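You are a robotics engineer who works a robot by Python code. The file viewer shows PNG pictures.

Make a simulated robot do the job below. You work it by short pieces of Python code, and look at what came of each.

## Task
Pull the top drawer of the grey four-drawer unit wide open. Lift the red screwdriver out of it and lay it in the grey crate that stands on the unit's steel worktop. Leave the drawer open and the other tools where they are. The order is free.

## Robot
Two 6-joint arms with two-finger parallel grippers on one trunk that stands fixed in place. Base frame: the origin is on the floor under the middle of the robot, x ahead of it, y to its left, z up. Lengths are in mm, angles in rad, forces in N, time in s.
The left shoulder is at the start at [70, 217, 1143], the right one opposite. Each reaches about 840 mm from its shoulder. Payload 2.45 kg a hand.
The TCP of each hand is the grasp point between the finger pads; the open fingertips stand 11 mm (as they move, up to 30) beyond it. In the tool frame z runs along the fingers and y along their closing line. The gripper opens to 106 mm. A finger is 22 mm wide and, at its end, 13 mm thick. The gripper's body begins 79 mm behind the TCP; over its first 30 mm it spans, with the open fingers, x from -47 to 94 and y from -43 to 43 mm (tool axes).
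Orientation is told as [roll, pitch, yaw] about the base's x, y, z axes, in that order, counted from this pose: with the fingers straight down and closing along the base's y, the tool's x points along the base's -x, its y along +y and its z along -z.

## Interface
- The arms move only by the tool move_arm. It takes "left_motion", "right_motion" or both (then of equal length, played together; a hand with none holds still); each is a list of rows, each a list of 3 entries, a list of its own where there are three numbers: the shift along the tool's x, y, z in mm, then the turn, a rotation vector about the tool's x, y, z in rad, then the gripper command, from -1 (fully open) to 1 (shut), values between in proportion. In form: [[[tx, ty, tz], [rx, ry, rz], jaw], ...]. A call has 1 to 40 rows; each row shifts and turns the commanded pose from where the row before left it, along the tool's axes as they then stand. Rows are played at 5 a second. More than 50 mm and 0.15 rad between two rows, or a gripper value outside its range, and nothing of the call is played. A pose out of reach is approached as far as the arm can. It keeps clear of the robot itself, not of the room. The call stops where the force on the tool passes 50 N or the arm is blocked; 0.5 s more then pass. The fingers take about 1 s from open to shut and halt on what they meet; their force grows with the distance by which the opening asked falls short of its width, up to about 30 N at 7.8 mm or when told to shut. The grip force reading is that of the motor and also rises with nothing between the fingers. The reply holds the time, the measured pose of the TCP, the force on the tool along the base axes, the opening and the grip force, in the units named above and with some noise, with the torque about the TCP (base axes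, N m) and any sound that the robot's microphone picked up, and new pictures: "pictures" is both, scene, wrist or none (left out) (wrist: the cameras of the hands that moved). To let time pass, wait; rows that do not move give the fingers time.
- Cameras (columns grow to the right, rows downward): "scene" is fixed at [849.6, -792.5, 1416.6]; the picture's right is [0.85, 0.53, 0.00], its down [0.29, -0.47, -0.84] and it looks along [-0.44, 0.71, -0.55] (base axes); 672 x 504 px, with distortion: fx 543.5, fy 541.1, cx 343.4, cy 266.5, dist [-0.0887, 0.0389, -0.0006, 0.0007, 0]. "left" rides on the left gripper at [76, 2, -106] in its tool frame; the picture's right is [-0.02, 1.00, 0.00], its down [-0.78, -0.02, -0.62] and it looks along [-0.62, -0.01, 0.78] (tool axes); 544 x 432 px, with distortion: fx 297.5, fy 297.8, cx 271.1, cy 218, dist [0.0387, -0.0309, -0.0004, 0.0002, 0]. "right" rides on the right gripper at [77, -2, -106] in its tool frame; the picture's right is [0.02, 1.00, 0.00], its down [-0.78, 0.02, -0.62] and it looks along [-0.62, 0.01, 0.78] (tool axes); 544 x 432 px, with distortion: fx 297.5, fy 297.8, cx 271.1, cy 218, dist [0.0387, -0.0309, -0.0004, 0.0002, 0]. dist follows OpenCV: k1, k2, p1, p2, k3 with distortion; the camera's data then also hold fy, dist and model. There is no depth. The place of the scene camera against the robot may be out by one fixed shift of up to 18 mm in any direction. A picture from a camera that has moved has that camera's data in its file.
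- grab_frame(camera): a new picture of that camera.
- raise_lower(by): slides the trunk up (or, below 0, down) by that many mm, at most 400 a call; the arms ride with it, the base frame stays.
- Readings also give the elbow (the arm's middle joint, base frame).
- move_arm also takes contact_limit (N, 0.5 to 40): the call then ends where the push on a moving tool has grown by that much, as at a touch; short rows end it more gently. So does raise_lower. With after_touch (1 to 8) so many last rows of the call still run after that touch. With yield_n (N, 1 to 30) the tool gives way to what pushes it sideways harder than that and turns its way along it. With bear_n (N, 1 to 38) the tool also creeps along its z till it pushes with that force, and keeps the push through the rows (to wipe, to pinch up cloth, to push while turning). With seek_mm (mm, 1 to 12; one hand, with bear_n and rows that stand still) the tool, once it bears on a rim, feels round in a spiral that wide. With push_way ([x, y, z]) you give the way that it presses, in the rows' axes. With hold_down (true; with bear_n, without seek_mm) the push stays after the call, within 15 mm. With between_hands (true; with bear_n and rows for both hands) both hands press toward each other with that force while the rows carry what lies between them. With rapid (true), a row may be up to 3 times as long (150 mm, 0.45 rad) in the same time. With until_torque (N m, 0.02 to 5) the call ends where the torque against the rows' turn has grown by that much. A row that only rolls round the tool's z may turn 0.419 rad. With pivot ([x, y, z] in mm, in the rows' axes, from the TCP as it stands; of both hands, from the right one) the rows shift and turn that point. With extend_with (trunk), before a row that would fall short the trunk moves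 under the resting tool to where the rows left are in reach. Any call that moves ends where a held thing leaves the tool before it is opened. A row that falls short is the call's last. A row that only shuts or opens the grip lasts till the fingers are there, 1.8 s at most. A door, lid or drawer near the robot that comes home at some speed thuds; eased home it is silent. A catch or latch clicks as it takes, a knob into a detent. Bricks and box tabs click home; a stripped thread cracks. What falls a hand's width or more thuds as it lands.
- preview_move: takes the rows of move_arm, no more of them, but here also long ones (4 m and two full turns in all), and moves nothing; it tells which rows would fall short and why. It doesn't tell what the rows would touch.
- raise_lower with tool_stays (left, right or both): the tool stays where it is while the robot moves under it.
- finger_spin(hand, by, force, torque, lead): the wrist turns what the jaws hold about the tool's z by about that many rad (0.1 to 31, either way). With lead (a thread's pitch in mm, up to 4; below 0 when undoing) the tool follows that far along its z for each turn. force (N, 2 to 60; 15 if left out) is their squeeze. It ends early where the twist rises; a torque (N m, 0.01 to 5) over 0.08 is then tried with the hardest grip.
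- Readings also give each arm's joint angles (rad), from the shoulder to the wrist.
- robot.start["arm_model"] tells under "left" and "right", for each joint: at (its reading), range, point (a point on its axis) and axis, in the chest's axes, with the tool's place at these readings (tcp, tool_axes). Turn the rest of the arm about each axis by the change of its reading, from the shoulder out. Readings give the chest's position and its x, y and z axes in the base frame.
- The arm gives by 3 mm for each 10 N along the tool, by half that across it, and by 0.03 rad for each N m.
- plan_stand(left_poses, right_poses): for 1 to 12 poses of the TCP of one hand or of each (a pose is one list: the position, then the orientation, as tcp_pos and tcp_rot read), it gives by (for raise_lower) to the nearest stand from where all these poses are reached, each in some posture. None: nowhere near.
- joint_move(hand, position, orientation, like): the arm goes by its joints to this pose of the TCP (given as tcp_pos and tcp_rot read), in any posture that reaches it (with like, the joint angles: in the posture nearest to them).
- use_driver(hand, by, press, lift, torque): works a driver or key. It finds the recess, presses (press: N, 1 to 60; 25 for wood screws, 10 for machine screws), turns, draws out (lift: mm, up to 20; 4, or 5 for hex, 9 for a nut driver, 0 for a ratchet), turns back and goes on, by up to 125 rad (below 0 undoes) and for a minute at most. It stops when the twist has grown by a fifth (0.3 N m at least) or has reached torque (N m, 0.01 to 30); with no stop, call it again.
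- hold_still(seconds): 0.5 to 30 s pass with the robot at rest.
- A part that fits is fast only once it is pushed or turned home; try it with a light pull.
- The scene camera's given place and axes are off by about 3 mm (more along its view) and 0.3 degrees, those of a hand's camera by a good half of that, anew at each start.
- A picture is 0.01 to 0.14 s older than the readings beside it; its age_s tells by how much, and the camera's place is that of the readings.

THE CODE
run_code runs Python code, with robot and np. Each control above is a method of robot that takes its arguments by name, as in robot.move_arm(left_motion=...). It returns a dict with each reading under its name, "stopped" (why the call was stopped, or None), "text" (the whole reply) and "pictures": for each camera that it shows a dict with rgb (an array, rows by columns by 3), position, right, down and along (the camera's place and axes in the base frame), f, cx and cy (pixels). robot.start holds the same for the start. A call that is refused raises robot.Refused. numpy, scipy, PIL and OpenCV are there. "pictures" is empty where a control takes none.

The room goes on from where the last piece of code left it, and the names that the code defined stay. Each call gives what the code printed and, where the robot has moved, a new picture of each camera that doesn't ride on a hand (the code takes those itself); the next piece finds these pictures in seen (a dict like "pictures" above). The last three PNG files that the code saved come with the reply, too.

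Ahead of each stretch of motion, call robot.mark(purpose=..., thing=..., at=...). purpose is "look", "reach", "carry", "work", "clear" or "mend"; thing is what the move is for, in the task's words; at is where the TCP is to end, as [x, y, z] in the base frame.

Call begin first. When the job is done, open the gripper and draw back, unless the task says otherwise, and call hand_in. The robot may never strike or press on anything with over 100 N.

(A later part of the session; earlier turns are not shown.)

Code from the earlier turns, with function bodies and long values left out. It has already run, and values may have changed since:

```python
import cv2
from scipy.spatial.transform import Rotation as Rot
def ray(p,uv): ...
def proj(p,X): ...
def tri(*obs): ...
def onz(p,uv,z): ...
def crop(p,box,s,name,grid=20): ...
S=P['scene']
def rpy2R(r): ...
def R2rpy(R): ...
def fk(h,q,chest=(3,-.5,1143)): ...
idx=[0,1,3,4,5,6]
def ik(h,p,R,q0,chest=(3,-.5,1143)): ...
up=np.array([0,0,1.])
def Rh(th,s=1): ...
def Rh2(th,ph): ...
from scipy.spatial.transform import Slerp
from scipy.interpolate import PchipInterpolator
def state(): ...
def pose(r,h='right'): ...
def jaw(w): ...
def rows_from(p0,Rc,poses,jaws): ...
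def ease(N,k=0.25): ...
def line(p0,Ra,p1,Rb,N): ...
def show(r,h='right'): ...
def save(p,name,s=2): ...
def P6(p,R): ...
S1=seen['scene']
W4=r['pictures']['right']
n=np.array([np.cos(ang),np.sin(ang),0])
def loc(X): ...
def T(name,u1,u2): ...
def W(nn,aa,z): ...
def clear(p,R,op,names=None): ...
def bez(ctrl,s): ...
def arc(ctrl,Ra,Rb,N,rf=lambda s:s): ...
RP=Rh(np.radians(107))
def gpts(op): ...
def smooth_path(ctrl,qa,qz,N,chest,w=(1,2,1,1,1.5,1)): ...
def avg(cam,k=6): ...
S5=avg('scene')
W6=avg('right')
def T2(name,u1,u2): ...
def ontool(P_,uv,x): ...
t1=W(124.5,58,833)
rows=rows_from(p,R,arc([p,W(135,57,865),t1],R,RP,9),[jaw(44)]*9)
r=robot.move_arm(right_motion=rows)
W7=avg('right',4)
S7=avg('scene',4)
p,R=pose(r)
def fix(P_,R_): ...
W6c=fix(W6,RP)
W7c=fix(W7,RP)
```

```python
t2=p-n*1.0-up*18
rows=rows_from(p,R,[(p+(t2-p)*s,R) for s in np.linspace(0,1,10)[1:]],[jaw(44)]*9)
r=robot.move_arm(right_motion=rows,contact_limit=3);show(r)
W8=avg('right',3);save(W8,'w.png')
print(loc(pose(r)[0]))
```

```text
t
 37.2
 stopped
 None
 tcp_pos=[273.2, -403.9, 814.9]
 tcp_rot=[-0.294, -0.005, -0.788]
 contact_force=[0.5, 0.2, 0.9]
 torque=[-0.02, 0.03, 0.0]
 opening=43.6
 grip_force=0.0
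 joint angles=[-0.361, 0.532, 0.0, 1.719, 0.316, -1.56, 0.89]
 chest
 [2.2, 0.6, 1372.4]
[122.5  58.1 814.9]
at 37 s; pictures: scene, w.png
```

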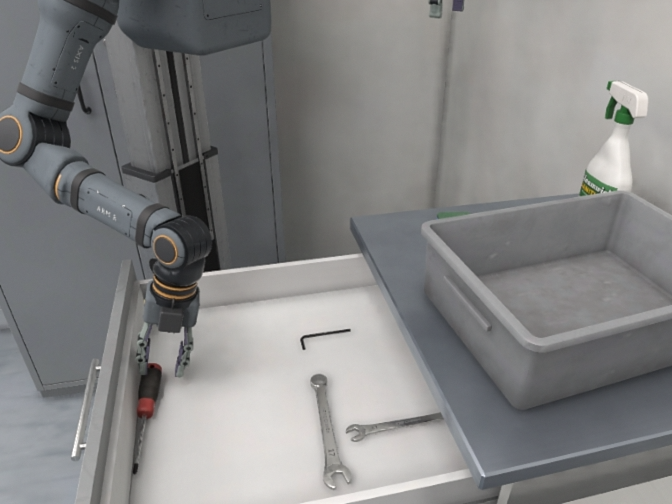

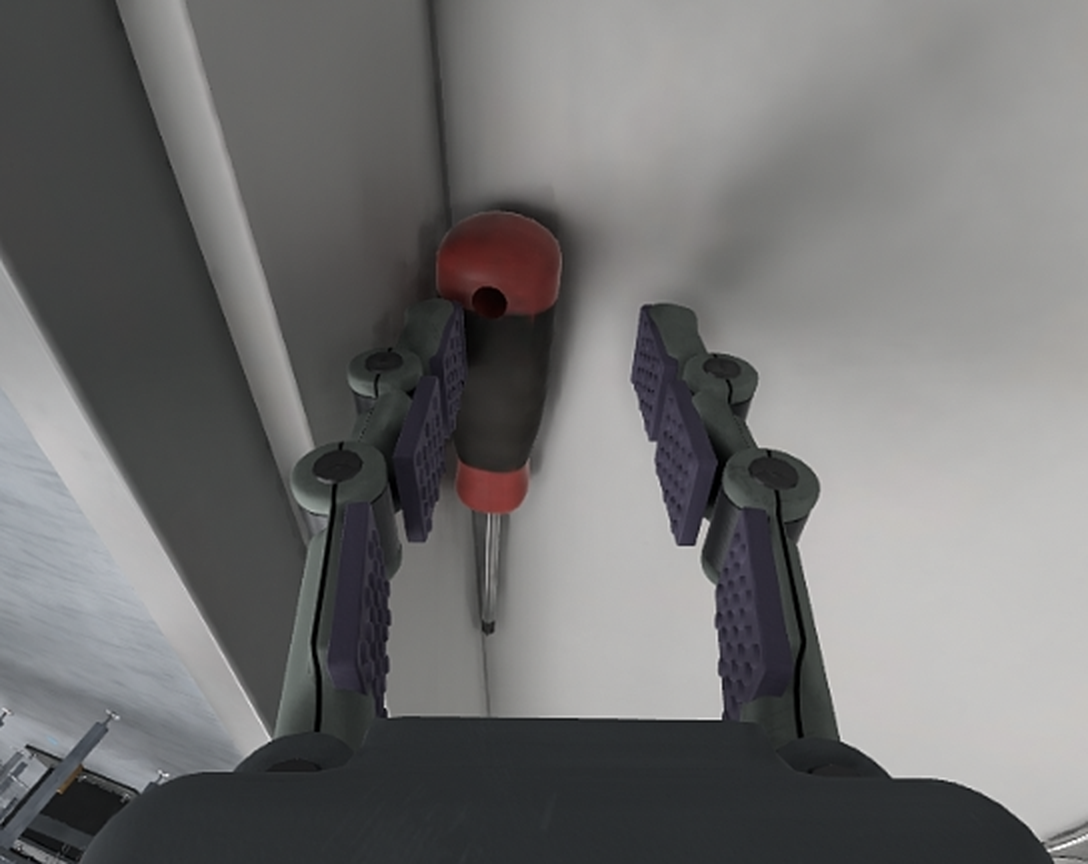

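```python
W8c=fix(W8,RP)
S8=avg('scene',6);crop(S8,(110,320,210,430),9,'b.png',10)
crop(W8,(170,90,330,270),6,'a.png',10)
def redblobs(P_):
    im=P_['rgb'].astype(int);m=((im[...,0]-im[...,1]>18)&(im[...,0]-im[...,2]>18)).astype(np.uint8)
    k,lab,st,cen=cv2.connectedComponentsWithStats(m)
    return [(st[i].tolist(),cen[i].round(1)) for i in range(1,k) if st[i,4]>100]
for w in (W6,W7,W8): print(redblobs(w),loc(w['position']))
for nm,u1,u2,u3 in [('hole',(279.3,96),(252.2,134.8),(244.3,150.6)),('tip',(264.3,249.3),(248.3,295.3),(243.8,310.5)),('b/r',(271.5,170.5),(250,216.5),(243,235.5))]:
    X,e=tri((W6c,u1),(W7c,u2),(W8c,u3));print(nm,loc(X),e)
```

```text
[([259, 67, 45, 37, 1289], array([281.9,  84.5])), ([258, 167, 29, 26, 593], array([271.7, 180.1]))] [158.7 130.5 997.7]
[([227, 95, 58, 48, 2151], array([256.3, 118.1])), ([234, 213, 35, 27, 727], array([250.8, 226.8]))] [154.7 135.2 933.4]
[([218, 107, 62, 52, 2438], array([250.1, 131.6])), ([228, 230, 37, 28, 762], array([245.4, 244. ]))] [151.6 134.9 916.1]
hole [ 98.5  68.7 790.4] [0.9, 0.8, 1.0]
tip [  81.2 -108.1  766.1] [0.2, 0.8, 1.0]
b/r [ 92.5   5.4 783.6] [0.6, 1.3, 1.3]
at 37 s; pictures: b.png, a.png
```

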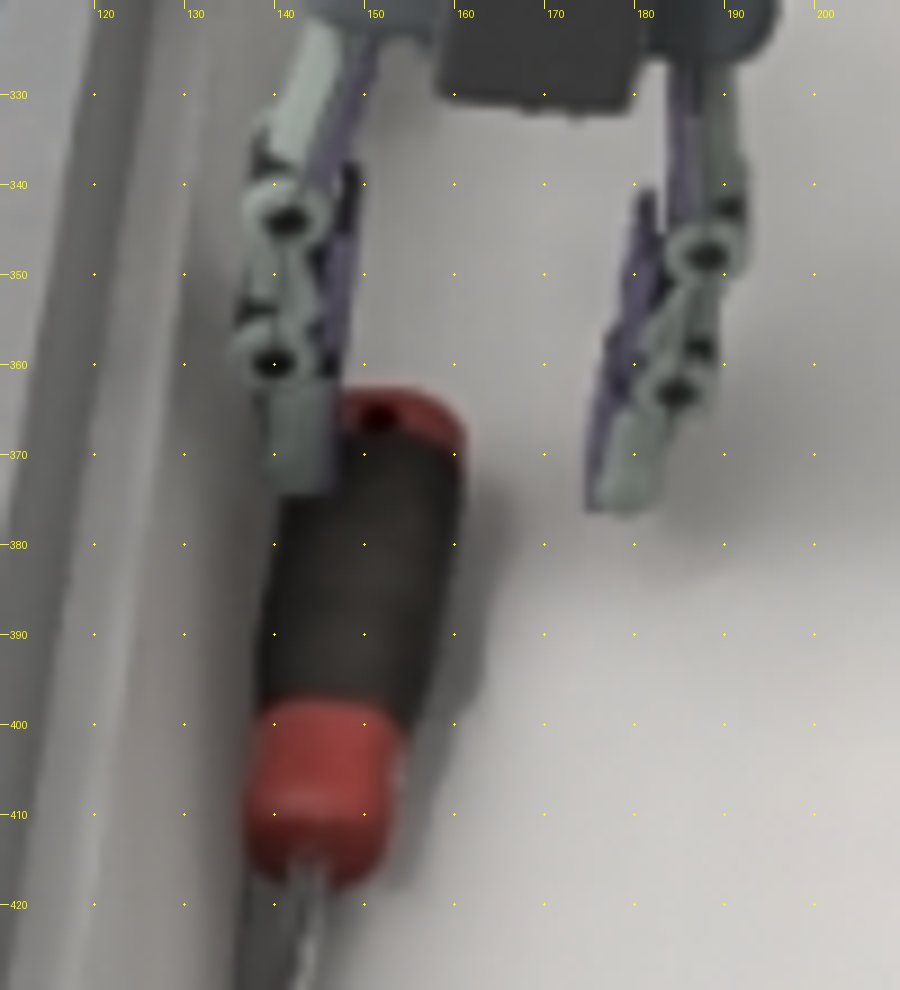

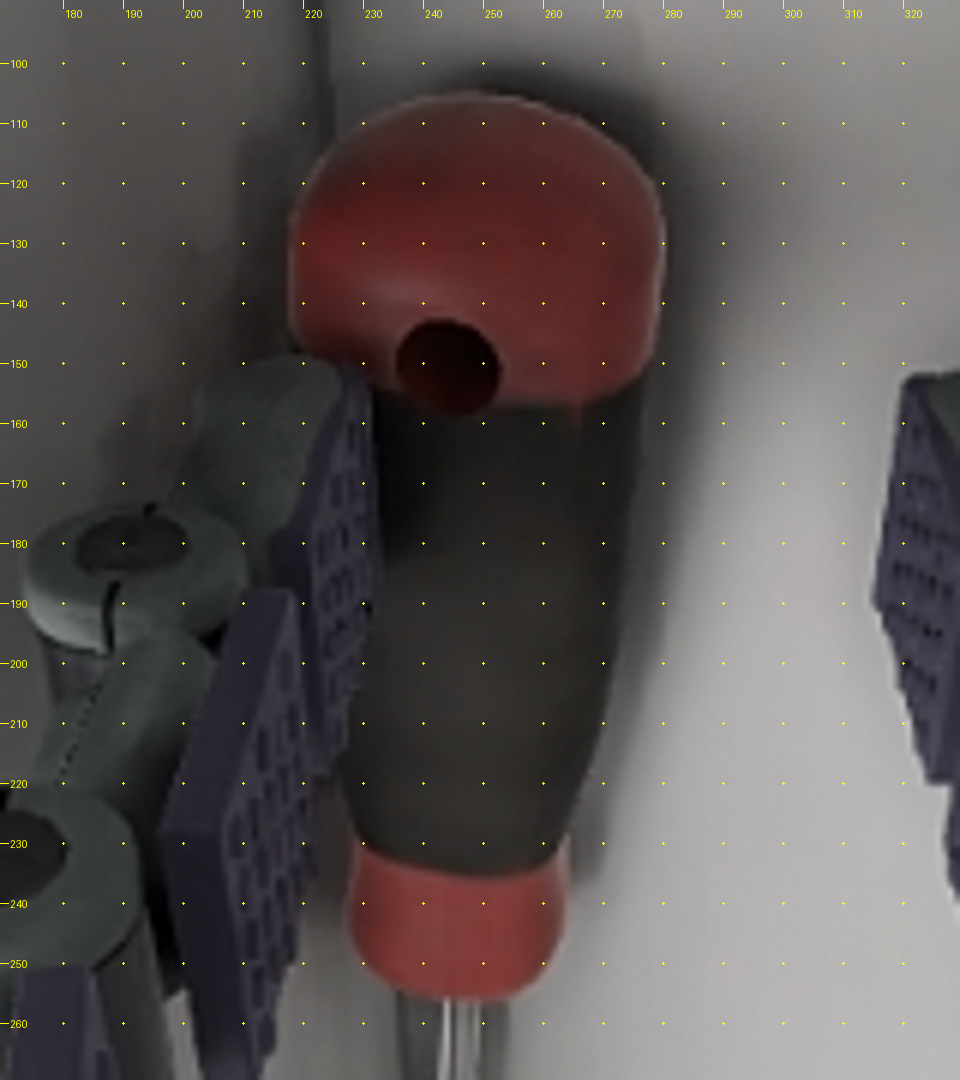

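```python
p,R=pose(r)
robot.mark(purpose='work',thing='red screwdriver',at=[float(x) for x in p+n*42])
rows=[[[0,0,0],[0,0,0],jaw(44)]]*2+rows_from(p,R,line(p,R,p+n*42,R,14),[jaw(44)]*14)
r=robot.move_arm(right_motion=rows,bear_n=3,push_way=(R.T@(-up)).tolist());show(r);print(r['text'][:200])
W9=avg('right',3);save(W9,'w.png')
print(loc(pose(r)[0]))
```

```text
t
 40.8
 stopped
 None
 tcp_pos=[301.9, -373.9, 811.3]
 tcp_rot=[-0.295, -0.007, -0.789]
 contact_force=[-0.4, -0.7, 0.8]
 torque=[-0.02, -0.02, -0.01]
 opening=43.6
 grip_force=0.0
 joint angles=[-0.248, 0.384, 0.0, 1.662, 0.175, -1.621, 0.836]
 chest
 [2.4, 0.8, 1372.4]
clock: 40.8
left_tcp_pos: [402.8, 338.7, 1258.2]
left_tcp_rot: [0.0, 0.002, -0.001]
left_contact_force: [-0.5, -0.5, -0.1]
left_torque: [-0.03, 0.0, -0.02]
left_opening: 106.2
left_grip_force: 0.1
lef
[164.   59.  811.3]
at 41 s; pictures: scene, w.png
```

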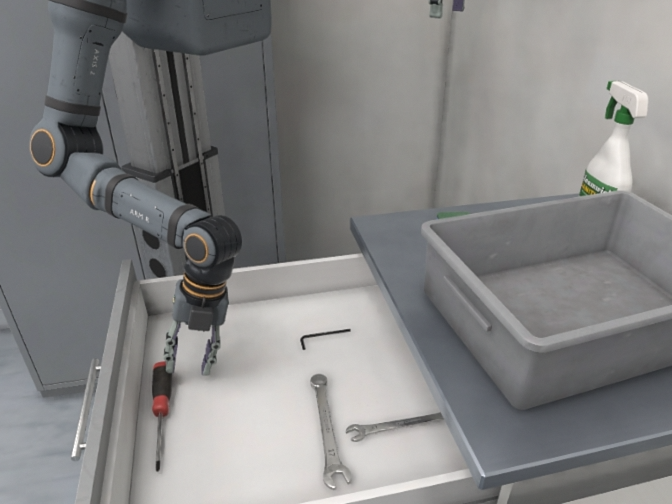

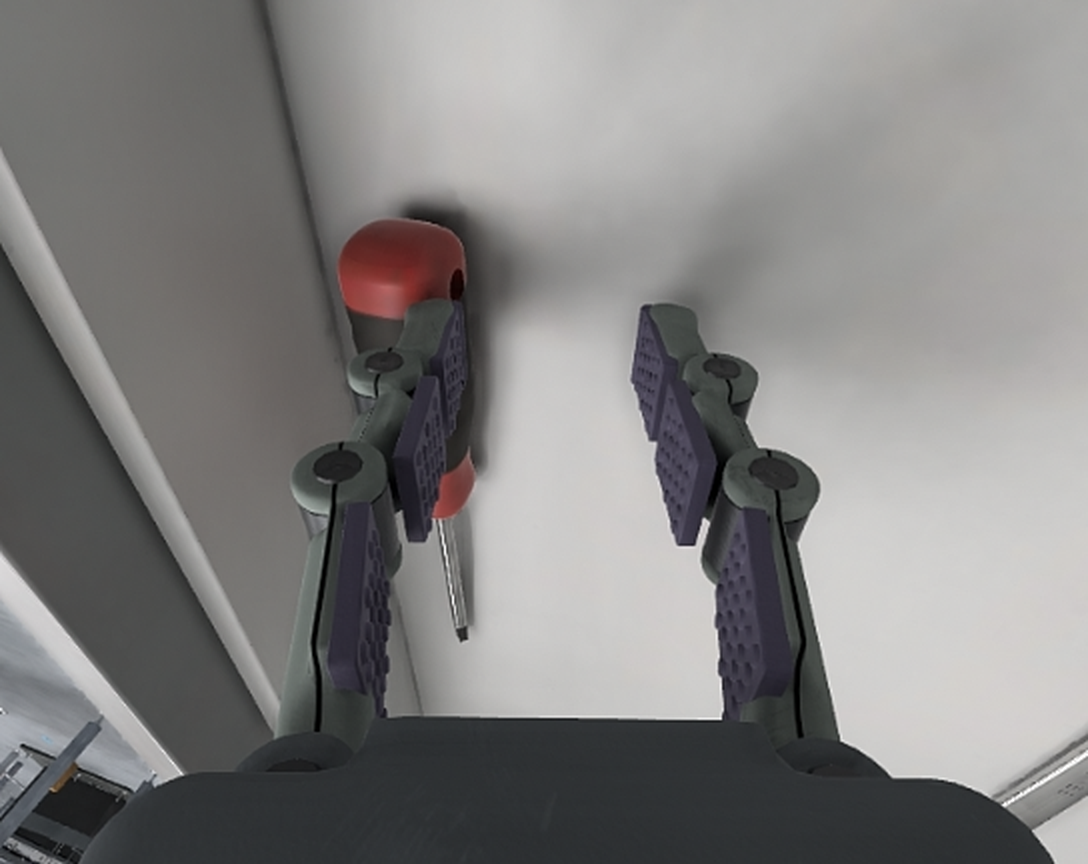

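```python
p,R=pose(r)
RP2=Rh(np.radians(98))
t3=W(127,40,826)
robot.mark(purpose='reach',thing='red screwdriver',at=[float(x) for x in W(122,36,798)])
rows=rows_from(p,R,arc([p,p+up*20,W(140,45,834),t3],R,RP2,8),[jaw(44)]*8)
r=robot.move_arm(right_motion=rows);show(r)
W10=avg('right',4);save(W10,'w.png');crop(W10,(170,70,380,340),4,'a.png',10)
print(loc(pose(r)[0]),redblobs(W10))
```

```text
t
 42.8
 stopped
 None
 tcp_pos=[291.4, -412.3, 825.6]
 tcp_rot=[-0.14, 0.007, -0.782]
 contact_force=[-0.2, 0.0, 0.6]
 torque=[0.01, 0.0, -0.05]
 opening=43.6
 grip_force=0.0
 joint angles=[-0.407, 0.7, 0.0, 1.737, 0.578, -1.407, 0.911]
 chest
 [2.3, 0.2, 1372.4]
[129.5  39.2 825.6] [([231, 70, 63, 52, 2763], array([262. ,  95.8])), ([243, 207, 37, 31, 909], array([260.9, 222.3]))]
at 43 s; pictures: scene, w.png, a.png
```

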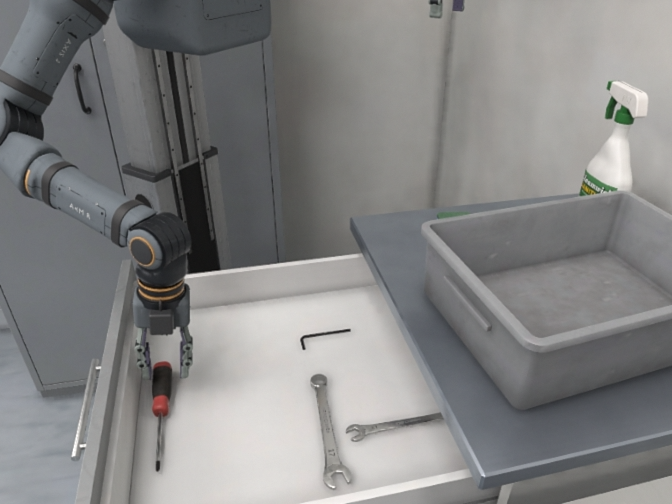

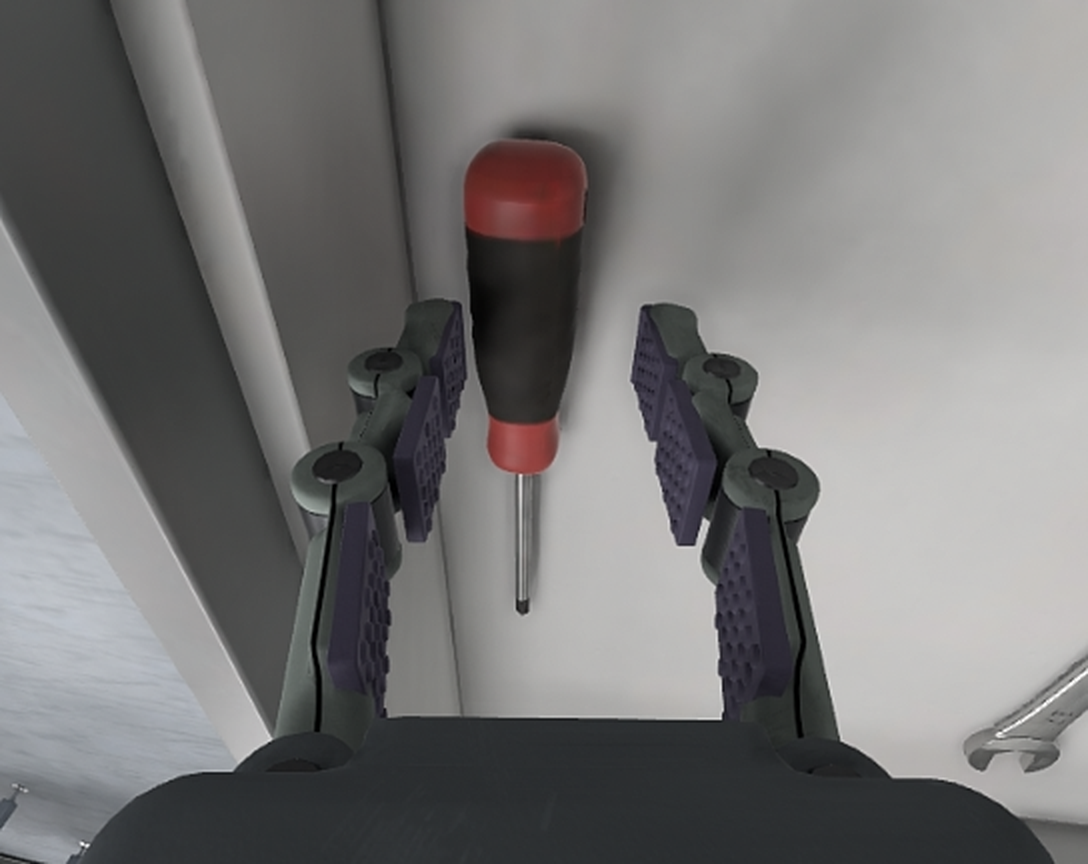

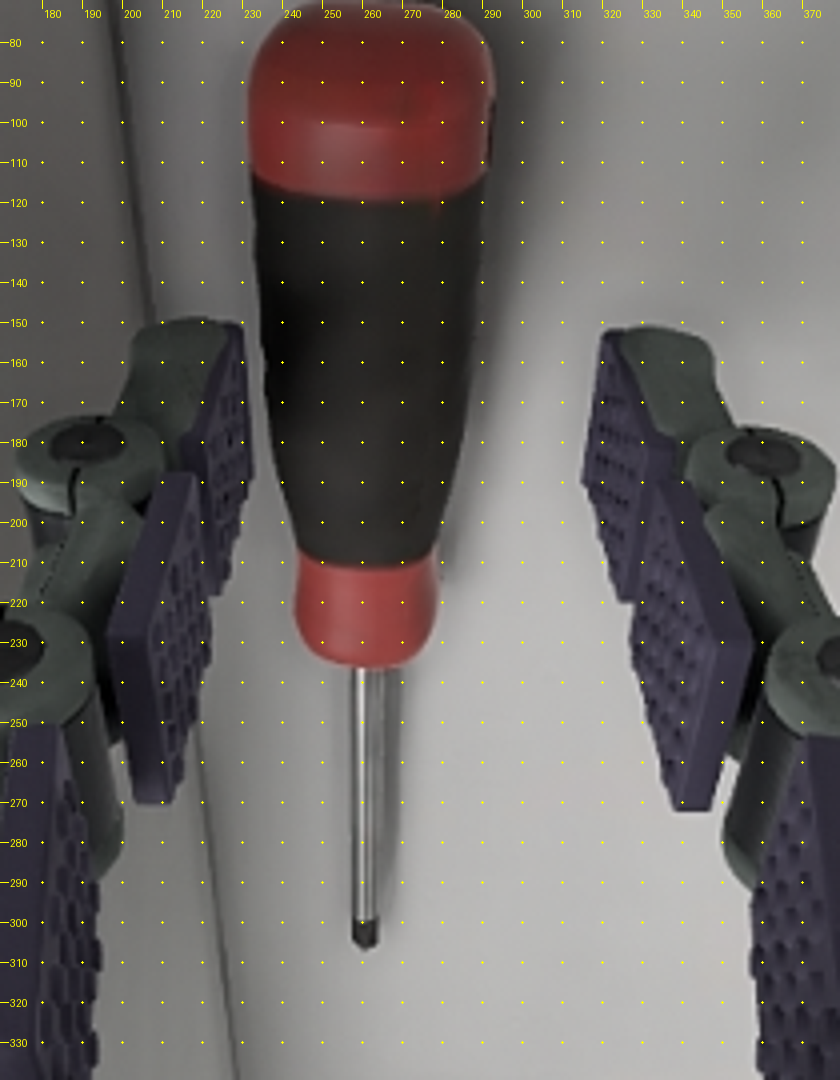

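```python
p,R=pose(r);W10c=fix(W10,R)
for z in [761,765]:
    print('wall',[loc(onz(W10c,uv,z)) for uv in [(198,72),(207,145),(229,338)]])
    for v,(u1,u2) in [(95,(231.5,293)),(130,(233.5,289.5)),(160,(235.5,287.5)),(222,(243,279))]:
        print(v,loc(onz(W10c,(u1,v),z+15)),loc(onz(W10c,(u2,v),z+15)))
    print('tip',loc(onz(W10c,(260.5,306),z+3)))
print('box top',loc(onz(W10c,(93,0),837)),'panel',loc(onz(W10c,(0,110),866)))
for uv,x in [((231,151),10),((204,153),11),((174,186),11),((145,239),12),((320,153),10),((348,157),11)]:
    t=ontool(W10c,uv,x);print(t,loc(p+R@t))
```

```text
wall [array([ 75. ,  76.7, 761. ]), array([ 75.2,  34.8, 761. ]), array([  75.5, -189.5,  761. ])]
95 [ 96.8  70.4 776. ] [128.1  72.5 776. ]
130 [ 96.8  52.2 776. ] [127.6  54.6 776. ]
160 [ 97.1  34.1 776. ] [127.6  37.1 776. ]
222 [100.  -12.1 776. ] [124.6  -8.8 776. ]
tip [ 110.6 -120.6  764. ]
wall [array([ 76.4,  77.6, 765. ]), array([ 76.7,  36.7, 765. ]), array([  77. , -182.3,  765. ])]
95 [ 97.9  71.6 780. ] [128.4  73.6 780. ]
130 [ 97.9  53.8 780. ] [127.8  56.2 780. ]
160 [ 98.1  36.2 780. ] [127.8  39.1 780. ]
222 [101.   -8.8 780. ] [125.   -5.5 780. ]
tip [ 111.2 -114.9  768. ]
box top [ 75.5 110.6 837. ] panel [ 61.8  89.2 866. ]
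[ 10.  -24.8  33.5] [100.2  49.4 796. ]
[ 11.  -37.3  28.7] [ 88.5  50.3 802.5]
[ 11.  -44.2  -1.4] [ 85.9  50.  833.2]
[ 12.  -44.8 -34.4] [ 89.9  50.8 866. ]
[10.  20.  33.2] [144.6  49.5 790. ]
[11.  32.7 27.3] [158.   50.6 794.1]
at 43 s; pictures: none, as the robot has not moved
```

```python
pm=W10['position']-R@np.array([77,-2,-106.]);print(loc(pm))
p=W(127.2,39.6,825.8)
RP3=Rh(np.radians(100))
t4=W(120.3,35,799.5)
robot.mark(purpose='reach',thing='red screwdriver',at=[float(x) for x in t4])
rows=rows_from(p,RP2,arc([p,W(120.3,37,818),t4],RP2,RP3,7),[jaw(44)]*7)
r=robot.move_arm(right_motion=rows,contact_limit=4,pictures='wrist');show(r);print(loc(pose(r)[0]))
save(r['pictures']['right'],'a.png')
if r['right_tcp_pos'][2]<803:
    r=robot.move_arm(right_motion=[[[0,0,0],[0,0,0],1]],pictures='wrist');show(r)
    W11=r['pictures']['right'];save(W11,'w.png')
```

```text
[128.   39.2 824.5]
t
 44.6
 stopped
 None
 tcp_pos=[288.7, -421.6, 797.9]
 tcp_rot=[-0.172, 0.002, -0.781]
 contact_force=[0.0, 0.4, 0.1]
 torque=[-0.01, 0.04, 0.0]
 opening=43.6
 grip_force=0.0
 joint angles=[-0.354, 0.616, 0.0, 1.623, 0.489, -1.388, 0.841]
 chest
 [2.3, 0.4, 1372.4]
[121.   34.6 797.9]
t
 45.6
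 stopped
 None
 tcp_pos=[288.9, -421.1, 798.1]
 tcp_rot=[-0.174, 0.004, -0.781]
 contact_force=[0.8, 0.2, 0.1]
 torque=[0.03, 0.04, -0.03]
 opening=29.9
 grip_force=29.5
 joint angles=[-0.351, 0.613, 0.0, 1.623, 0.487, -1.393, 0.841]
 chest
 [2.3, 0.3, 1372.4]
at 46 s; pictures: scene, a.png, w.png
```

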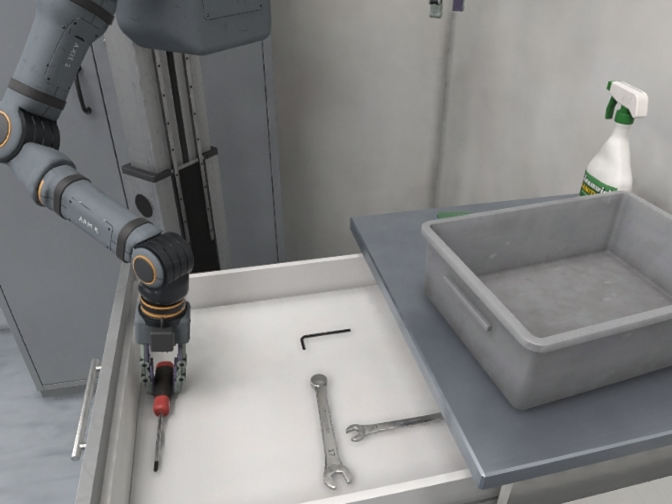

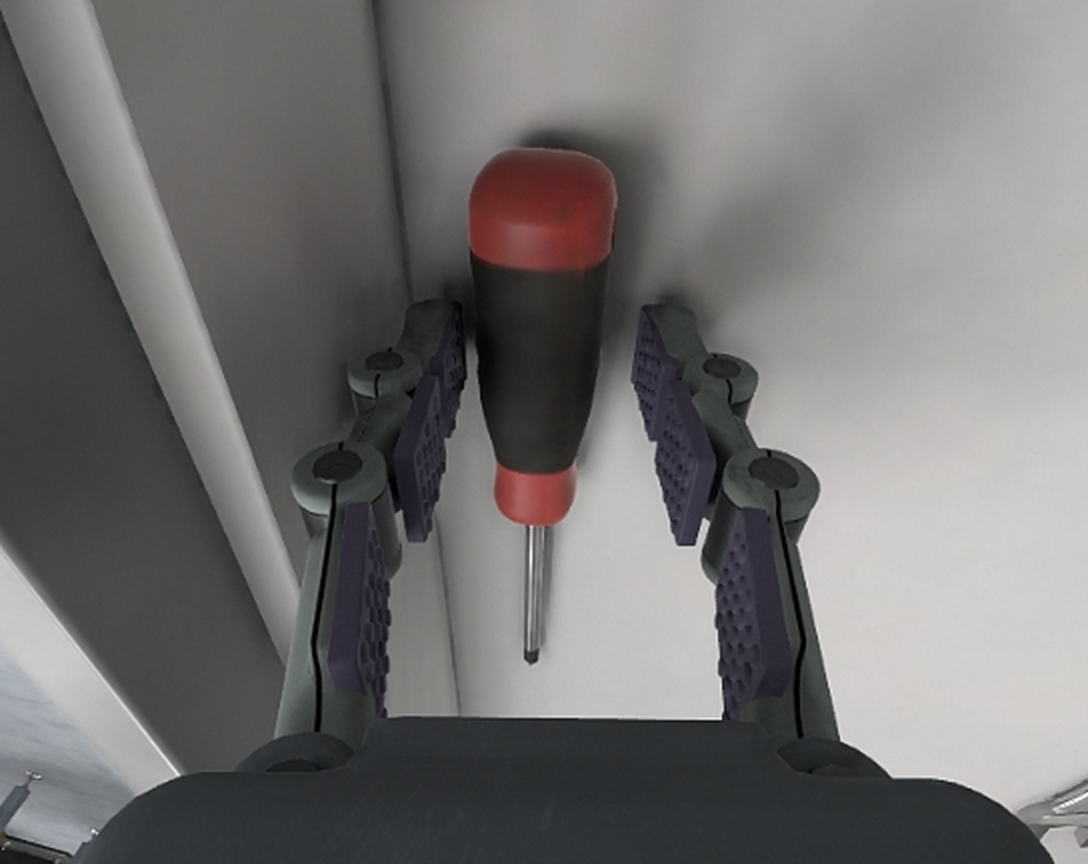

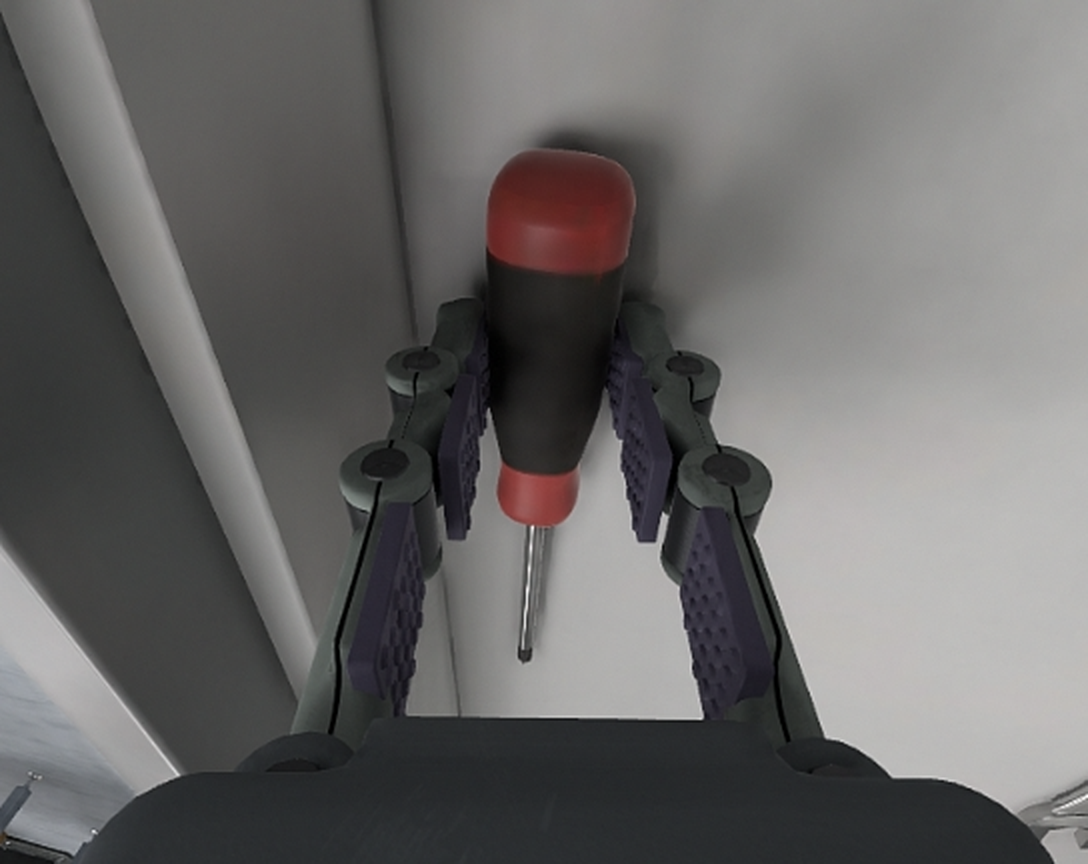

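```python
for nm,us,uw in [('FL',(423,226),(513.5,86)),('FR',(540,347),(463,234)),('BL',(625,191),(475,70.5))]:
    X,e=tri((S,us),(W4,uw));print(nm,X,loc(X),e)
zr=1022
FL,FR,BL=[onz(S,u,zr) for u in [(419,224),(538,351),(626,190)]]
print(FL,FR,BL,np.linalg.norm(FL-FR),np.linalg.norm(BL-FL))
cu=(FL-FR)/np.linalg.norm(FL-FR);cd=np.array([cu[1],-cu[0],0]);FC=(FL+FR)/2;print(cu,cd,FC)
print('inner floor corner',onz(S,(607,251),905))
def C(d,u,z): X=FC+cd*d+cu*u;X[2]=z;return X
def RC(tilt,yaw=0):
    Z=Rot.from_rotvec(up*np.radians(yaw)).as_matrix()
    t=np.radians(tilt);z=Z@cd*np.sin(t)-up*np.cos(t);x=Z@cu;return np.c_[x,np.cross(z,x),z]
qg=np.array(r['right_joint angles'])
for tilt in [10,20,30]:
  for d in [90,120,150]:
    o=[]
    for cz,z in [(1372,1085),(1372,945)]:
        q,e=ik('right',C(d,25,z),RC(tilt),[.8,1,0,.8,1.2,-1.3,.9],(2.3,.3,cz));o+=[q[idx].round(2),round(e,1)]
    print(tilt,d,*o)
```

```text
FL [ 574.1 -118.1 1018. ] [ 537.4   47.4 1018. ] [0.9, 0.9]
FR [ 799.2 -302.2 1021.1] [ 566.4 -242.  1021.1] [1.0, 1.0]
BL [ 822.1  177.2 1021.5] [ 921.6   80.8 1021.5] [1.3, 1.3]
[ 568.10885212 -120.96800914 1022.        ] [ 799.70438412 -312.43811258 1022.        ] [ 822.33785367  184.25606845 1022.        ] 300.4950764280986 397.2330836849825
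[-0.77071323  0.63718217  0.        ] [0.63718217 0.77071323 0.        ] [ 683.90661812 -216.70306086 1022.        ]
inner floor corner [822.03492947 168.78849556 905.        ]
10 90 [ 1.35 -0.09  0.19  0.11 -1.39  0.77] 8.2 [ 1.12 -0.09  0.19  0.09 -1.09  0.74] 31.1
10 120 [ 1.35 -0.12  0.19  0.09 -1.33  0.8 ] 23.0 [ 1.12 -0.12  0.19  0.08 -1.04  0.77] 46.2
10 150 [ 1.34 -0.15  0.19  0.08 -1.27  0.83] 38.4 [ 1.12 -0.15  0.19  0.06 -0.99  0.8 ] 62.0
20 90 [ 1.13 -0.05  0.58  0.24 -1.48  0.74] 0.0 [ 1.1  -0.05  0.19  0.27 -1.02  0.63] 16.8
20 120 [ 1.33 -0.08  0.19  0.24 -1.27  0.73] 6.0 [ 1.11 -0.08  0.19  0.24 -0.97  0.67] 31.5
20 150 [ 1.33 -0.12  0.19  0.22 -1.2   0.76] 21.1 [ 1.11 -0.12  0.19  0.22 -0.91  0.71] 47.0
30 90 [ 0.97 -0.    0.83  0.4  -1.46  0.72] 0.0 [ 1.08 -0.    0.19  0.48 -0.95  0.48] 5.7
30 120 [ 1.1  -0.04  0.59  0.38 -1.34  0.7 ] 0.0 [ 1.08 -0.04  0.19  0.45 -0.9   0.52] 19.8
30 150 [ 1.31 -0.08  0.19  0.39 -1.13  0.67] 5.8 [ 1.08 -0.08  0.19  0.41 -0.84  0.57] 34.9
at 46 s; pictures: none, as the robot has not moved
```

```python
def boxpts(xr,yr,zr,k=5): return np.array([(x,y,z) for x in np.linspace(*xr,k) for y in np.linspace(*yr,k) for z in np.linspace(*zr,k)])
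fing=gpts(46)[:120]
sd=np.vstack([boxpts((-48,50),(-16,16),(6,37),3),np.array([(x,y,z) for x in np.linspace(-158,-50,6) for y in(-12,2) for z in (28,38)])])
HP=np.vstack([fing,boxpts((-47,40),(-43,43),(-150,-79)),boxpts((60,108),(-24,24),(-140,-90)),sd])
def crate_clear(p,R,pts=HP):
    X=pts@R.T+p;d=(X-FC)@cd;u=(X-FC)@cu;z=X[:,2];Lc=np.c_[d,u,z];m=1e9
    for b in [((0,20),(-150,150),(900,1022)),((377,397),(-150,150),(900,1022)),((0,397),(130,150),(900,1022)),((0,397),(-150,-130),(900,1022))]:
        b=np.array(b,float);dd=np.maximum(np.maximum(b[:,0]-Lc,Lc-b[:,1]),0);m=min(m,np.linalg.norm(dd,axis=1).min())
    return m
res=[]
for tilt in [5,10,15,20]:
  for yaw in [-30,-20,-10,0,10,20,30,40]:
    for d in range(80,150,10):
      for u in range(0,70,10):
        p_=C(d,u,942);R_=RC(tilt,yaw);c=crate_clear(p_,R_)
        if c>=15:
            w=p_-R_[:,2]*217;res.append((round(np.hypot(w[0]-70,w[1]+216)),round(c),tilt,yaw,d,u))
res.sort()
for x in res[:25]:
    _,_,tilt,yaw,d,u=x
    q,e=ik('right',C(d,u,942),RC(tilt,yaw),[.8,1,0,.8,1.2,-1.3,.9],(2.3,.3,1232))
    print(x,q[idx].round(2),round(e,1))
```

```text
(670, 17, 20, 30, 140, 30) [ 1.33 -0.08  0.19  0.32 -1.31  0.22] 36.3
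(686, 18, 10, 40, 140, 30) [ 1.34 -0.13  0.19  0.14 -1.35  0.11] 46.3
(688, 18, 5, 40, 130, 20) [ 1.35 -0.14  0.19  0.06 -1.36  0.12] 47.3
(693, 21, 10, 40, 140, 20) [ 1.34 -0.12  0.19  0.14 -1.34  0.1 ] 51.1
(695, 21, 5, 40, 140, 20) [ 1.35 -0.15  0.19  0.05 -1.34  0.13] 52.4
at 46 s; pictures: none, as the robot has not moved
```

```python
cam=np.array([np.array([77,-2,-106.])+np.array([.78,0,.62])*h+np.array([.62,0,-.78])*l+np.array([0,y,0]) for h in(-14,0,14) for l in (0,10,20,30) for y in (-20,-10,0,10,20)])
HP=np.vstack([fing,boxpts((-47,40),(-43,43),(-150,-79)),cam,sd])
res=[]
for tilt in [10,15,20,25,30]:
  for yaw in [-30,-20,-10,0,10,20,30]:
    for d in range(70,150,5):
      for u in range(30,95,10):
        p_=C(d,u,943);R_=RC(tilt,yaw);w=p_-R_[:,2]*217;D=np.hypot(w[0]-70,w[1]+216)
        if D<615:
            c=crate_clear(p_,R_,HP);res.append((round(c,1),round(D),tilt,yaw,d,u))
res.sort(reverse=True)
for x in res[:16]:
    _,_,tilt,yaw,d,u=x
    q,e=ik('right',C(d,u,943),RC(tilt,yaw),[.8,1,0,.8,1.2,-1.3,.9],(2.3,.3,1232))
    print(x,q[idx].round(2),round(e,1),[round(crate_clear(C(d,u,943),RC(tilt,yaw),pp)) for pp in (fing,HP[120:245],cam,sd)])
crop(S,(385,20,485,140),8,'a.png');crop(S1,(90,320,200,420),8,'b.png')
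```

```text
(np.float64(13.4), 613, 10, -10, 105, 60) [ 1.21 -0.16  0.45  0.04 -1.51  1.01] 0.0 [28, 21, 13, 18]
(np.float64(13.4), 609, 10, -10, 100, 60) [ 1.17 -0.15  0.53  0.03 -1.55  1.  ] 0.0 [23, 16, 13, 18]
(np.float64(13.2), 614, 10, -20, 110, 60) [ 1.22 -0.17  0.42  0.01 -1.49  1.2 ] 0.0 [34, 13, 14, 18]
(np.float64(13.2), 610, 10, -20, 105, 60) [ 1.17 -0.17  0.51  0.   -1.53  1.19] 0.0 [29, 13, 14, 18]
(np.float64(13.0), 613, 10, 0, 100, 60) [ 1.21 -0.14  0.44  0.07 -1.53  0.82] 0.0 [24, 23, 13, 20]
(np.float64(13.0), 613, 10, 0, 90, 50) [ 1.21 -0.12  0.45  0.08 -1.54  0.8 ] 0.0 [14, 14, 13, 22]
(np.float64(13.0), 610, 10, 0, 95, 60) [ 1.17 -0.14  0.52  0.07 -1.57  0.82] 0.0 [19, 18, 13, 20]
(np.float64(13.0), 606, 10, 0, 90, 60) [ 1.14 -0.13  0.59  0.06 -1.6   0.81] 0.0 [14, 14, 13, 20]
(np.float64(12.8), 615, 10, 10, 95, 60) [ 1.23 -0.13  0.41  0.1  -1.54  0.64] 0.0 [18, 13, 13, 17]
(np.float64(11.6), 612, 10, -10, 95, 50) [ 1.2  -0.13  0.46  0.05 -1.52  0.99] 0.0 [18, 12, 13, 23]
(np.float64(11.6), 606, 10, -10, 95, 60) [ 1.13 -0.15  0.59  0.03 -1.58  1.  ] 0.0 [18, 12, 13, 18]
(np.float64(11.2), 613, 10, -20, 100, 50) [ 1.21 -0.15  0.45  0.02 -1.5   1.18] 0.0 [24, 11, 13, 19]
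(np.float64(11.2), 606, 10, -20, 100, 60) [ 1.14 -0.16  0.58 -0.   -1.56  1.18] 0.0 [24, 11, 14, 18]
(np.float64(10.4), 612, 15, -10, 125, 60) [ 1.2  -0.16  0.45  0.08 -1.43  1.01] 0.0 [42, 19, 10, 18]
(np.float64(10.4), 609, 15, -10, 120, 60) [ 1.16 -0.16  0.53  0.08 -1.47  1.01] 0.0 [37, 19, 10, 18]
(np.float64(10.4), 605, 15, -10, 115, 60) [ 1.12 -0.15  0.6   0.07 -1.5   1.  ] 0.0 [32, 19, 10, 18]
at 46 s; pictures: a.png, b.png
```

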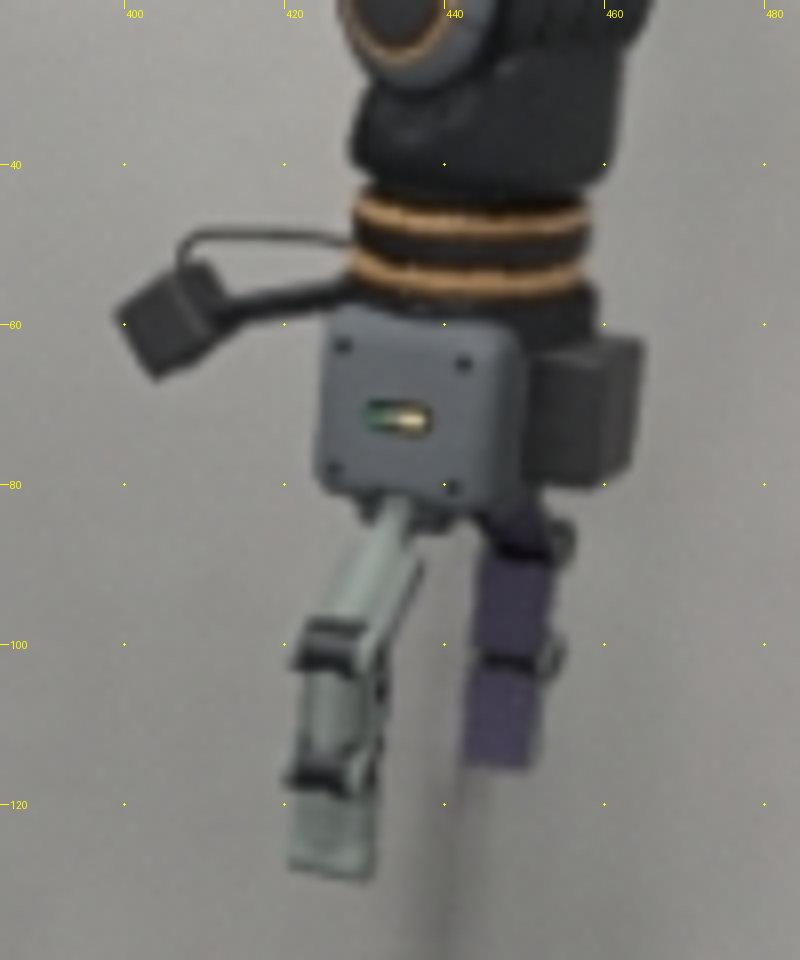

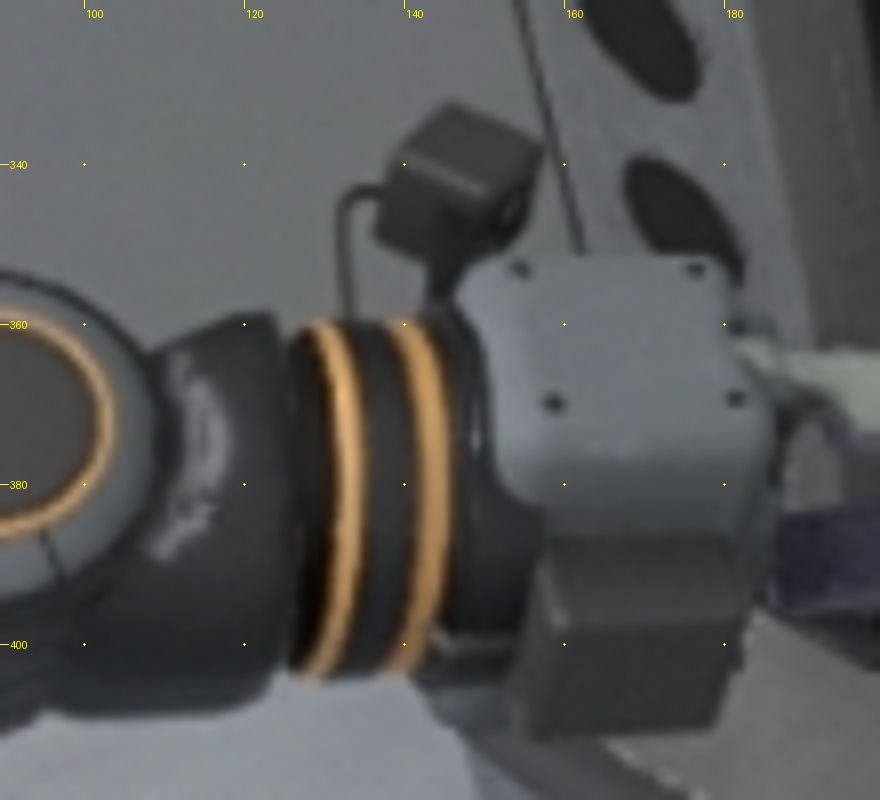

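```python
RPl=RC(12,0);hv=C(100,52,1088)
p,R=W(121,35,798),RP3
path=arc([p,W(135,35,1000),W(400,10,1140),hv],R,RPl,26)
q=qg
for pp,RR in path:
    q,e=ik('right',pp,RR,q,(2.3,.3,1372));print(loc(pp),q[idx].round(2),round(e,1),clear(pp,RR,30),round(crate_clear(pp,RR,HP)))
rows=rows_from(p,R,path,[1]*26)
print(robot.preview_move(right_motion=rows)['text'])
print([round(crate_clear(C(100,52,z),RPl,HP)) for z in range(1088,935,-10)])
```

```text
[121.2  35.  800.4] [-0.35  0.62  1.63  0.49 -1.39  0.85] 0.0 {'panel': 26, 'wall': 14, 'bar': 79, 'top': 302} 342
[121.8  35.  807.5] [-0.36  0.64  1.65  0.51 -1.4   0.86] 0.0 {'panel': 27, 'wall': 15, 'bar': 80, 'top': 303} 342
[123.4  34.9 819.2] [-0.38  0.67  1.7   0.54 -1.41  0.89] 0.0 {'panel': 28, 'wall': 16, 'bar': 82, 'top': 304} 341
[126.6  34.7 835.4] [-0.4   0.73  1.75  0.59 -1.43  0.92] 0.0 {'panel': 31, 'wall': 19, 'bar': 87, 'top': 305} 340
[132.2  34.3 855.7] [-0.42  0.79  1.81  0.66 -1.44  0.97] 0.0 {'panel': 37, 'wall': 26, 'bar': 96, 'top': 304} 336
[141.3  33.5 879.8] [-0.44  0.87  1.88  0.73 -1.45  1.03] 0.0 {'panel': 47, 'wall': 39, 'bar': 113, 'top': 299} 329
[155.1  32.2 907.1] [-0.43  0.95  1.95  0.81 -1.47  1.08] 0.0 {'panel': 65, 'wall': 63, 'bar': 138, 'top': 293} 320
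[172.1  30.5 932.9] [-0.39  1.    2.    0.87 -1.5   1.13] 0.0 {'panel': 88, 'wall': 92, 'bar': 166, 'top': 281} 308
[191.9  28.5 957.4] [-0.33  0.99  2.03  0.9  -1.58  1.14] 0.0 {'panel': 117, 'wall': 123, 'bar': 197, 'top': 266} 292
[214.5  26.  980.2] [-0.23  0.93  2.05  0.88 -1.68  1.13] 0.0 {'panel': 148, 'wall': 155, 'bar': 229, 'top': 250} 270
[ 239.4   23.2 1001.4] [-0.11  0.82  2.05  0.83 -1.81  1.1 ] 0.0 {'panel': 180, 'wall': 188, 'bar': 262, 'top': 232} 246
[ 266.6   20.  1020.8] [ 0.01  0.68  2.04  0.75 -1.94  1.05] 0.0 {'panel': 214, 'wall': 221, 'bar': 295, 'top': 213} 221
[ 295.7   16.4 1038.2] [ 0.11  0.58  2.01  0.68 -2.01  1.02] 4.8 {'panel': 248, 'wall': 255, 'bar': 329, 'top': 196} 194
[ 326.7   12.4 1053.7] [ 0.17  0.52  1.99  0.66 -2.01  0.99] 15.6 {'panel': 283, 'wall': 289, 'bar': 363, 'top': 181} 166
[ 359.2    8.1 1067.1] [ 0.25  0.42  1.94  0.59 -2.01  0.95] 24.7 {'panel': 318, 'wall': 323, 'bar': 397, 'top': 169} 138
[ 393.     3.3 1078.3] [ 0.33  0.3   1.87  0.47 -2.01  0.89] 30.4 {'panel': 353, 'wall': 357, 'bar': 432, 'top': 163} 107
[ 428.    -1.8 1087.2] [ 0.44  0.17  1.76  0.31 -2.01  0.82] 30.5 {'panel': 388, 'wall': 392, 'bar': 466, 'top': 161} 79
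[ 463.8   -7.3 1093.7] [ 0.56  0.06  1.61  0.18 -2.01  0.78] 23.6 {'panel': 423, 'wall': 426, 'bar': 501, 'top': 164} 57
[ 500.3  -13.2 1097.6] [ 0.68 -0.01  1.44  0.11 -2.01  0.77] 9.8 {'panel': 458, 'wall': 460, 'bar': 535, 'top': 163} 44
[ 537.2  -19.5 1098.9] [ 0.79 -0.06  1.27  0.08 -1.96  0.78] 0.0 {'panel': 492, 'wall': 494, 'bar': 568, 'top': 163} 38
[ 568.6  -25.1 1097.9] [ 0.88 -0.09  1.11  0.07 -1.87  0.79] 0.0 {'panel': 520, 'wall': 522, 'bar': 596, 'top': 162} 36
[ 594.4  -29.8 1095.6] [ 0.97 -0.1   0.94  0.08 -1.78  0.8 ] 0.0 {'panel': 543, 'wall': 544, 'bar': 618, 'top': 159} 37
[ 614.4  -33.7 1092.8] [ 1.05 -0.11  0.78  0.08 -1.69  0.8 ] 0.0 {'panel': 560, 'wall': 560, 'bar': 635, 'top': 156} 38
[ 628.6  -36.5 1090.3] [ 1.12 -0.12  0.63  0.09 -1.61  0.81] 0.0 {'panel': 573, 'wall': 572, 'bar': 647, 'top': 154} 38
[ 637.1  -38.2 1088.6] [ 1.19 -0.12  0.5   0.1  -1.55  0.81] 0.0 {'panel': 580, 'wall': 579, 'bar': 654, 'top': 152} 37
[ 640.   -38.8 1088. ] [ 1.21 -0.12  0.45  0.1  -1.52  0.81] 0.0 {'panel': 582, 'wall': 582, 'bar': 656, 'top': 151} 36
right hand would fall short: row 13, 14, 15, 16, 17, 18, 19, 21 (row 13: joint 5 at its end (1 is at the shoulder); short by 13.0 mm and 0.0 rad; another posture of the arm reaches the last pose; with extend_with the robot looks for a place from which the rows are in reach)
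[36, 29, 25, 24, 24, 24, 24, 24, 24, 24, 24, 24, 24, 22, 17, 7]
at 46 s; pictures: scene
```

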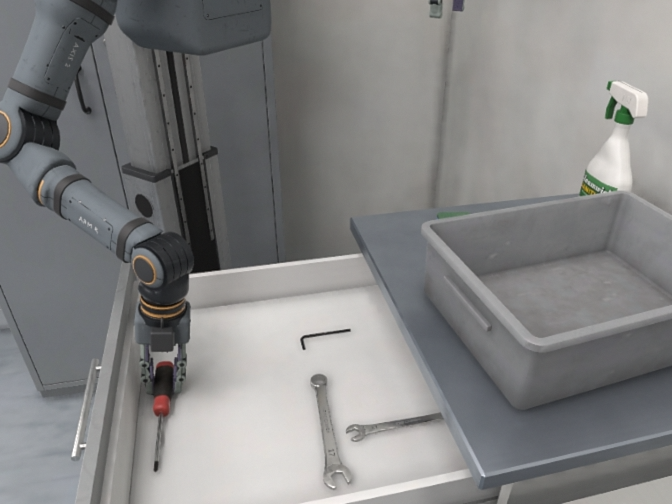

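```python
ctrl=[p,W(140,35,980),W(400,0,1135),hv]
sl=Slerp([0,1],Rot.from_matrix([R,RPl]))
bump=PchipInterpolator([0,.22,.45,.65,.85,1],[0,0,9,17,9,0])
path=[]
for s in ease(26):
    s=min(s,1);RR=sl(s).as_matrix();RR=Rot.from_rotvec(np.array([0.3,-1,0])/1.044*np.radians(float(bump(s)))).as_matrix()@RR
    path.append((bez(ctrl,s),RR))
q=qg
for pp,RR in path:
    q,e=ik('right',pp,RR,q,(2.3,.3,1372));print(loc(pp),q[idx].round(2),round(e,1),min(clear(pp,RR,30).values()),round(crate_clear(pp,RR,HP)))
rows=rows_from(p,R,path,[1]*26)
print(max(np.linalg.norm(x[1]) for x in rows),max(np.linalg.norm(x[0]) for x in rows))
print(robot.preview_move(right_motion=rows)['text'])
```

```text
[121.2  35.  800.1] [-0.35  0.61  1.62  0.48 -1.39  0.85] 0.0 14 342
[122.1  35.  806.6] [-0.36  0.63  1.65  0.5  -1.4   0.86] 0.0 15 342
[123.9  34.9 817.2] [-0.38  0.67  1.69  0.54 -1.41  0.88] 0.0 17 341
[127.4  34.6 832. ] [-0.4   0.71  1.74  0.58 -1.42  0.91] 0.0 20 339
[133.4  34.  850.8] [-0.41  0.77  1.8   0.64 -1.44  0.95] 0.0 27 335
[142.9  33.  873.3] [-0.42  0.83  1.86  0.7  -1.46  1.  ] 0.0 40 328
[157.   31.3 899.1] [-0.41  0.9   1.92  0.77 -1.49  1.05] 0.0 61 317
[174.2  29.2 923.9] [-0.37  0.94  1.97  0.82 -1.52  1.09] 0.0 87 306
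[194.1  26.6 947.7] [-0.34  0.97  2.02  0.87 -1.53  1.13] 0.0 115 291
[216.7  23.7 970.2] [-0.3   0.99  2.06  0.91 -1.53  1.16] 0.0 145 270
[241.6  20.4 991.3] [-0.24  0.97  2.09  0.91 -1.55  1.17] 0.0 178 247
[ 268.6   16.7 1010.9] [-0.15  0.89  2.1   0.88 -1.61  1.15] 0.0 206 220
[ 297.6   12.7 1028.9] [-0.06  0.77  2.1   0.82 -1.68  1.12] 0.0 188 192
[ 328.4    8.3 1045. ] [ 0.03  0.65  2.09  0.74 -1.73  1.07] 0.0 174 163
[ 360.6    3.7 1059.3] [ 0.12  0.51  2.06  0.65 -1.78  1.01] 0.0 165 132
[ 394.2   -1.1 1071.4] [ 0.22  0.37  2.    0.53 -1.84  0.94] 0.0 160 102
[ 428.9   -6.2 1081.3] [ 0.34  0.23  1.9   0.4  -1.88  0.87] 0.0 159 75
[ 464.5  -11.5 1088.9] [ 0.45  0.11  1.78  0.29 -1.91  0.81] 0.0 155 53
[ 500.7  -17.  1093.9] [ 0.57  0.03  1.62  0.2  -1.91  0.78] 0.0 155 37
[ 537.5  -22.6 1096.3] [ 0.68 -0.04  1.43  0.14 -1.87  0.77] 0.0 157 31
[ 568.8  -27.5 1096.2] [ 0.79 -0.07  1.24  0.1  -1.82  0.78] 0.0 158 32
[ 594.4  -31.5 1094.5] [ 0.9  -0.1   1.05  0.09 -1.75  0.79] 0.0 157 35
[ 614.4  -34.7 1092.2] [ 1.   -0.11  0.86  0.09 -1.69  0.8 ] 0.0 155 37
[ 628.6  -37.  1090.1] [ 1.1  -0.12  0.68  0.09 -1.61  0.8 ] 0.0 153 38
[ 637.1  -38.3 1088.5] [ 1.18 -0.12  0.52  0.1  -1.55  0.81] 0.0 152 37
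[ 640.   -38.8 1088. ] [ 1.21 -0.12  0.45  0.1  -1.52  0.81] 0.0 151 36
0.06469639978412363 37.24955212801482
every row is in reach
at 46 s; pictures: scene
```

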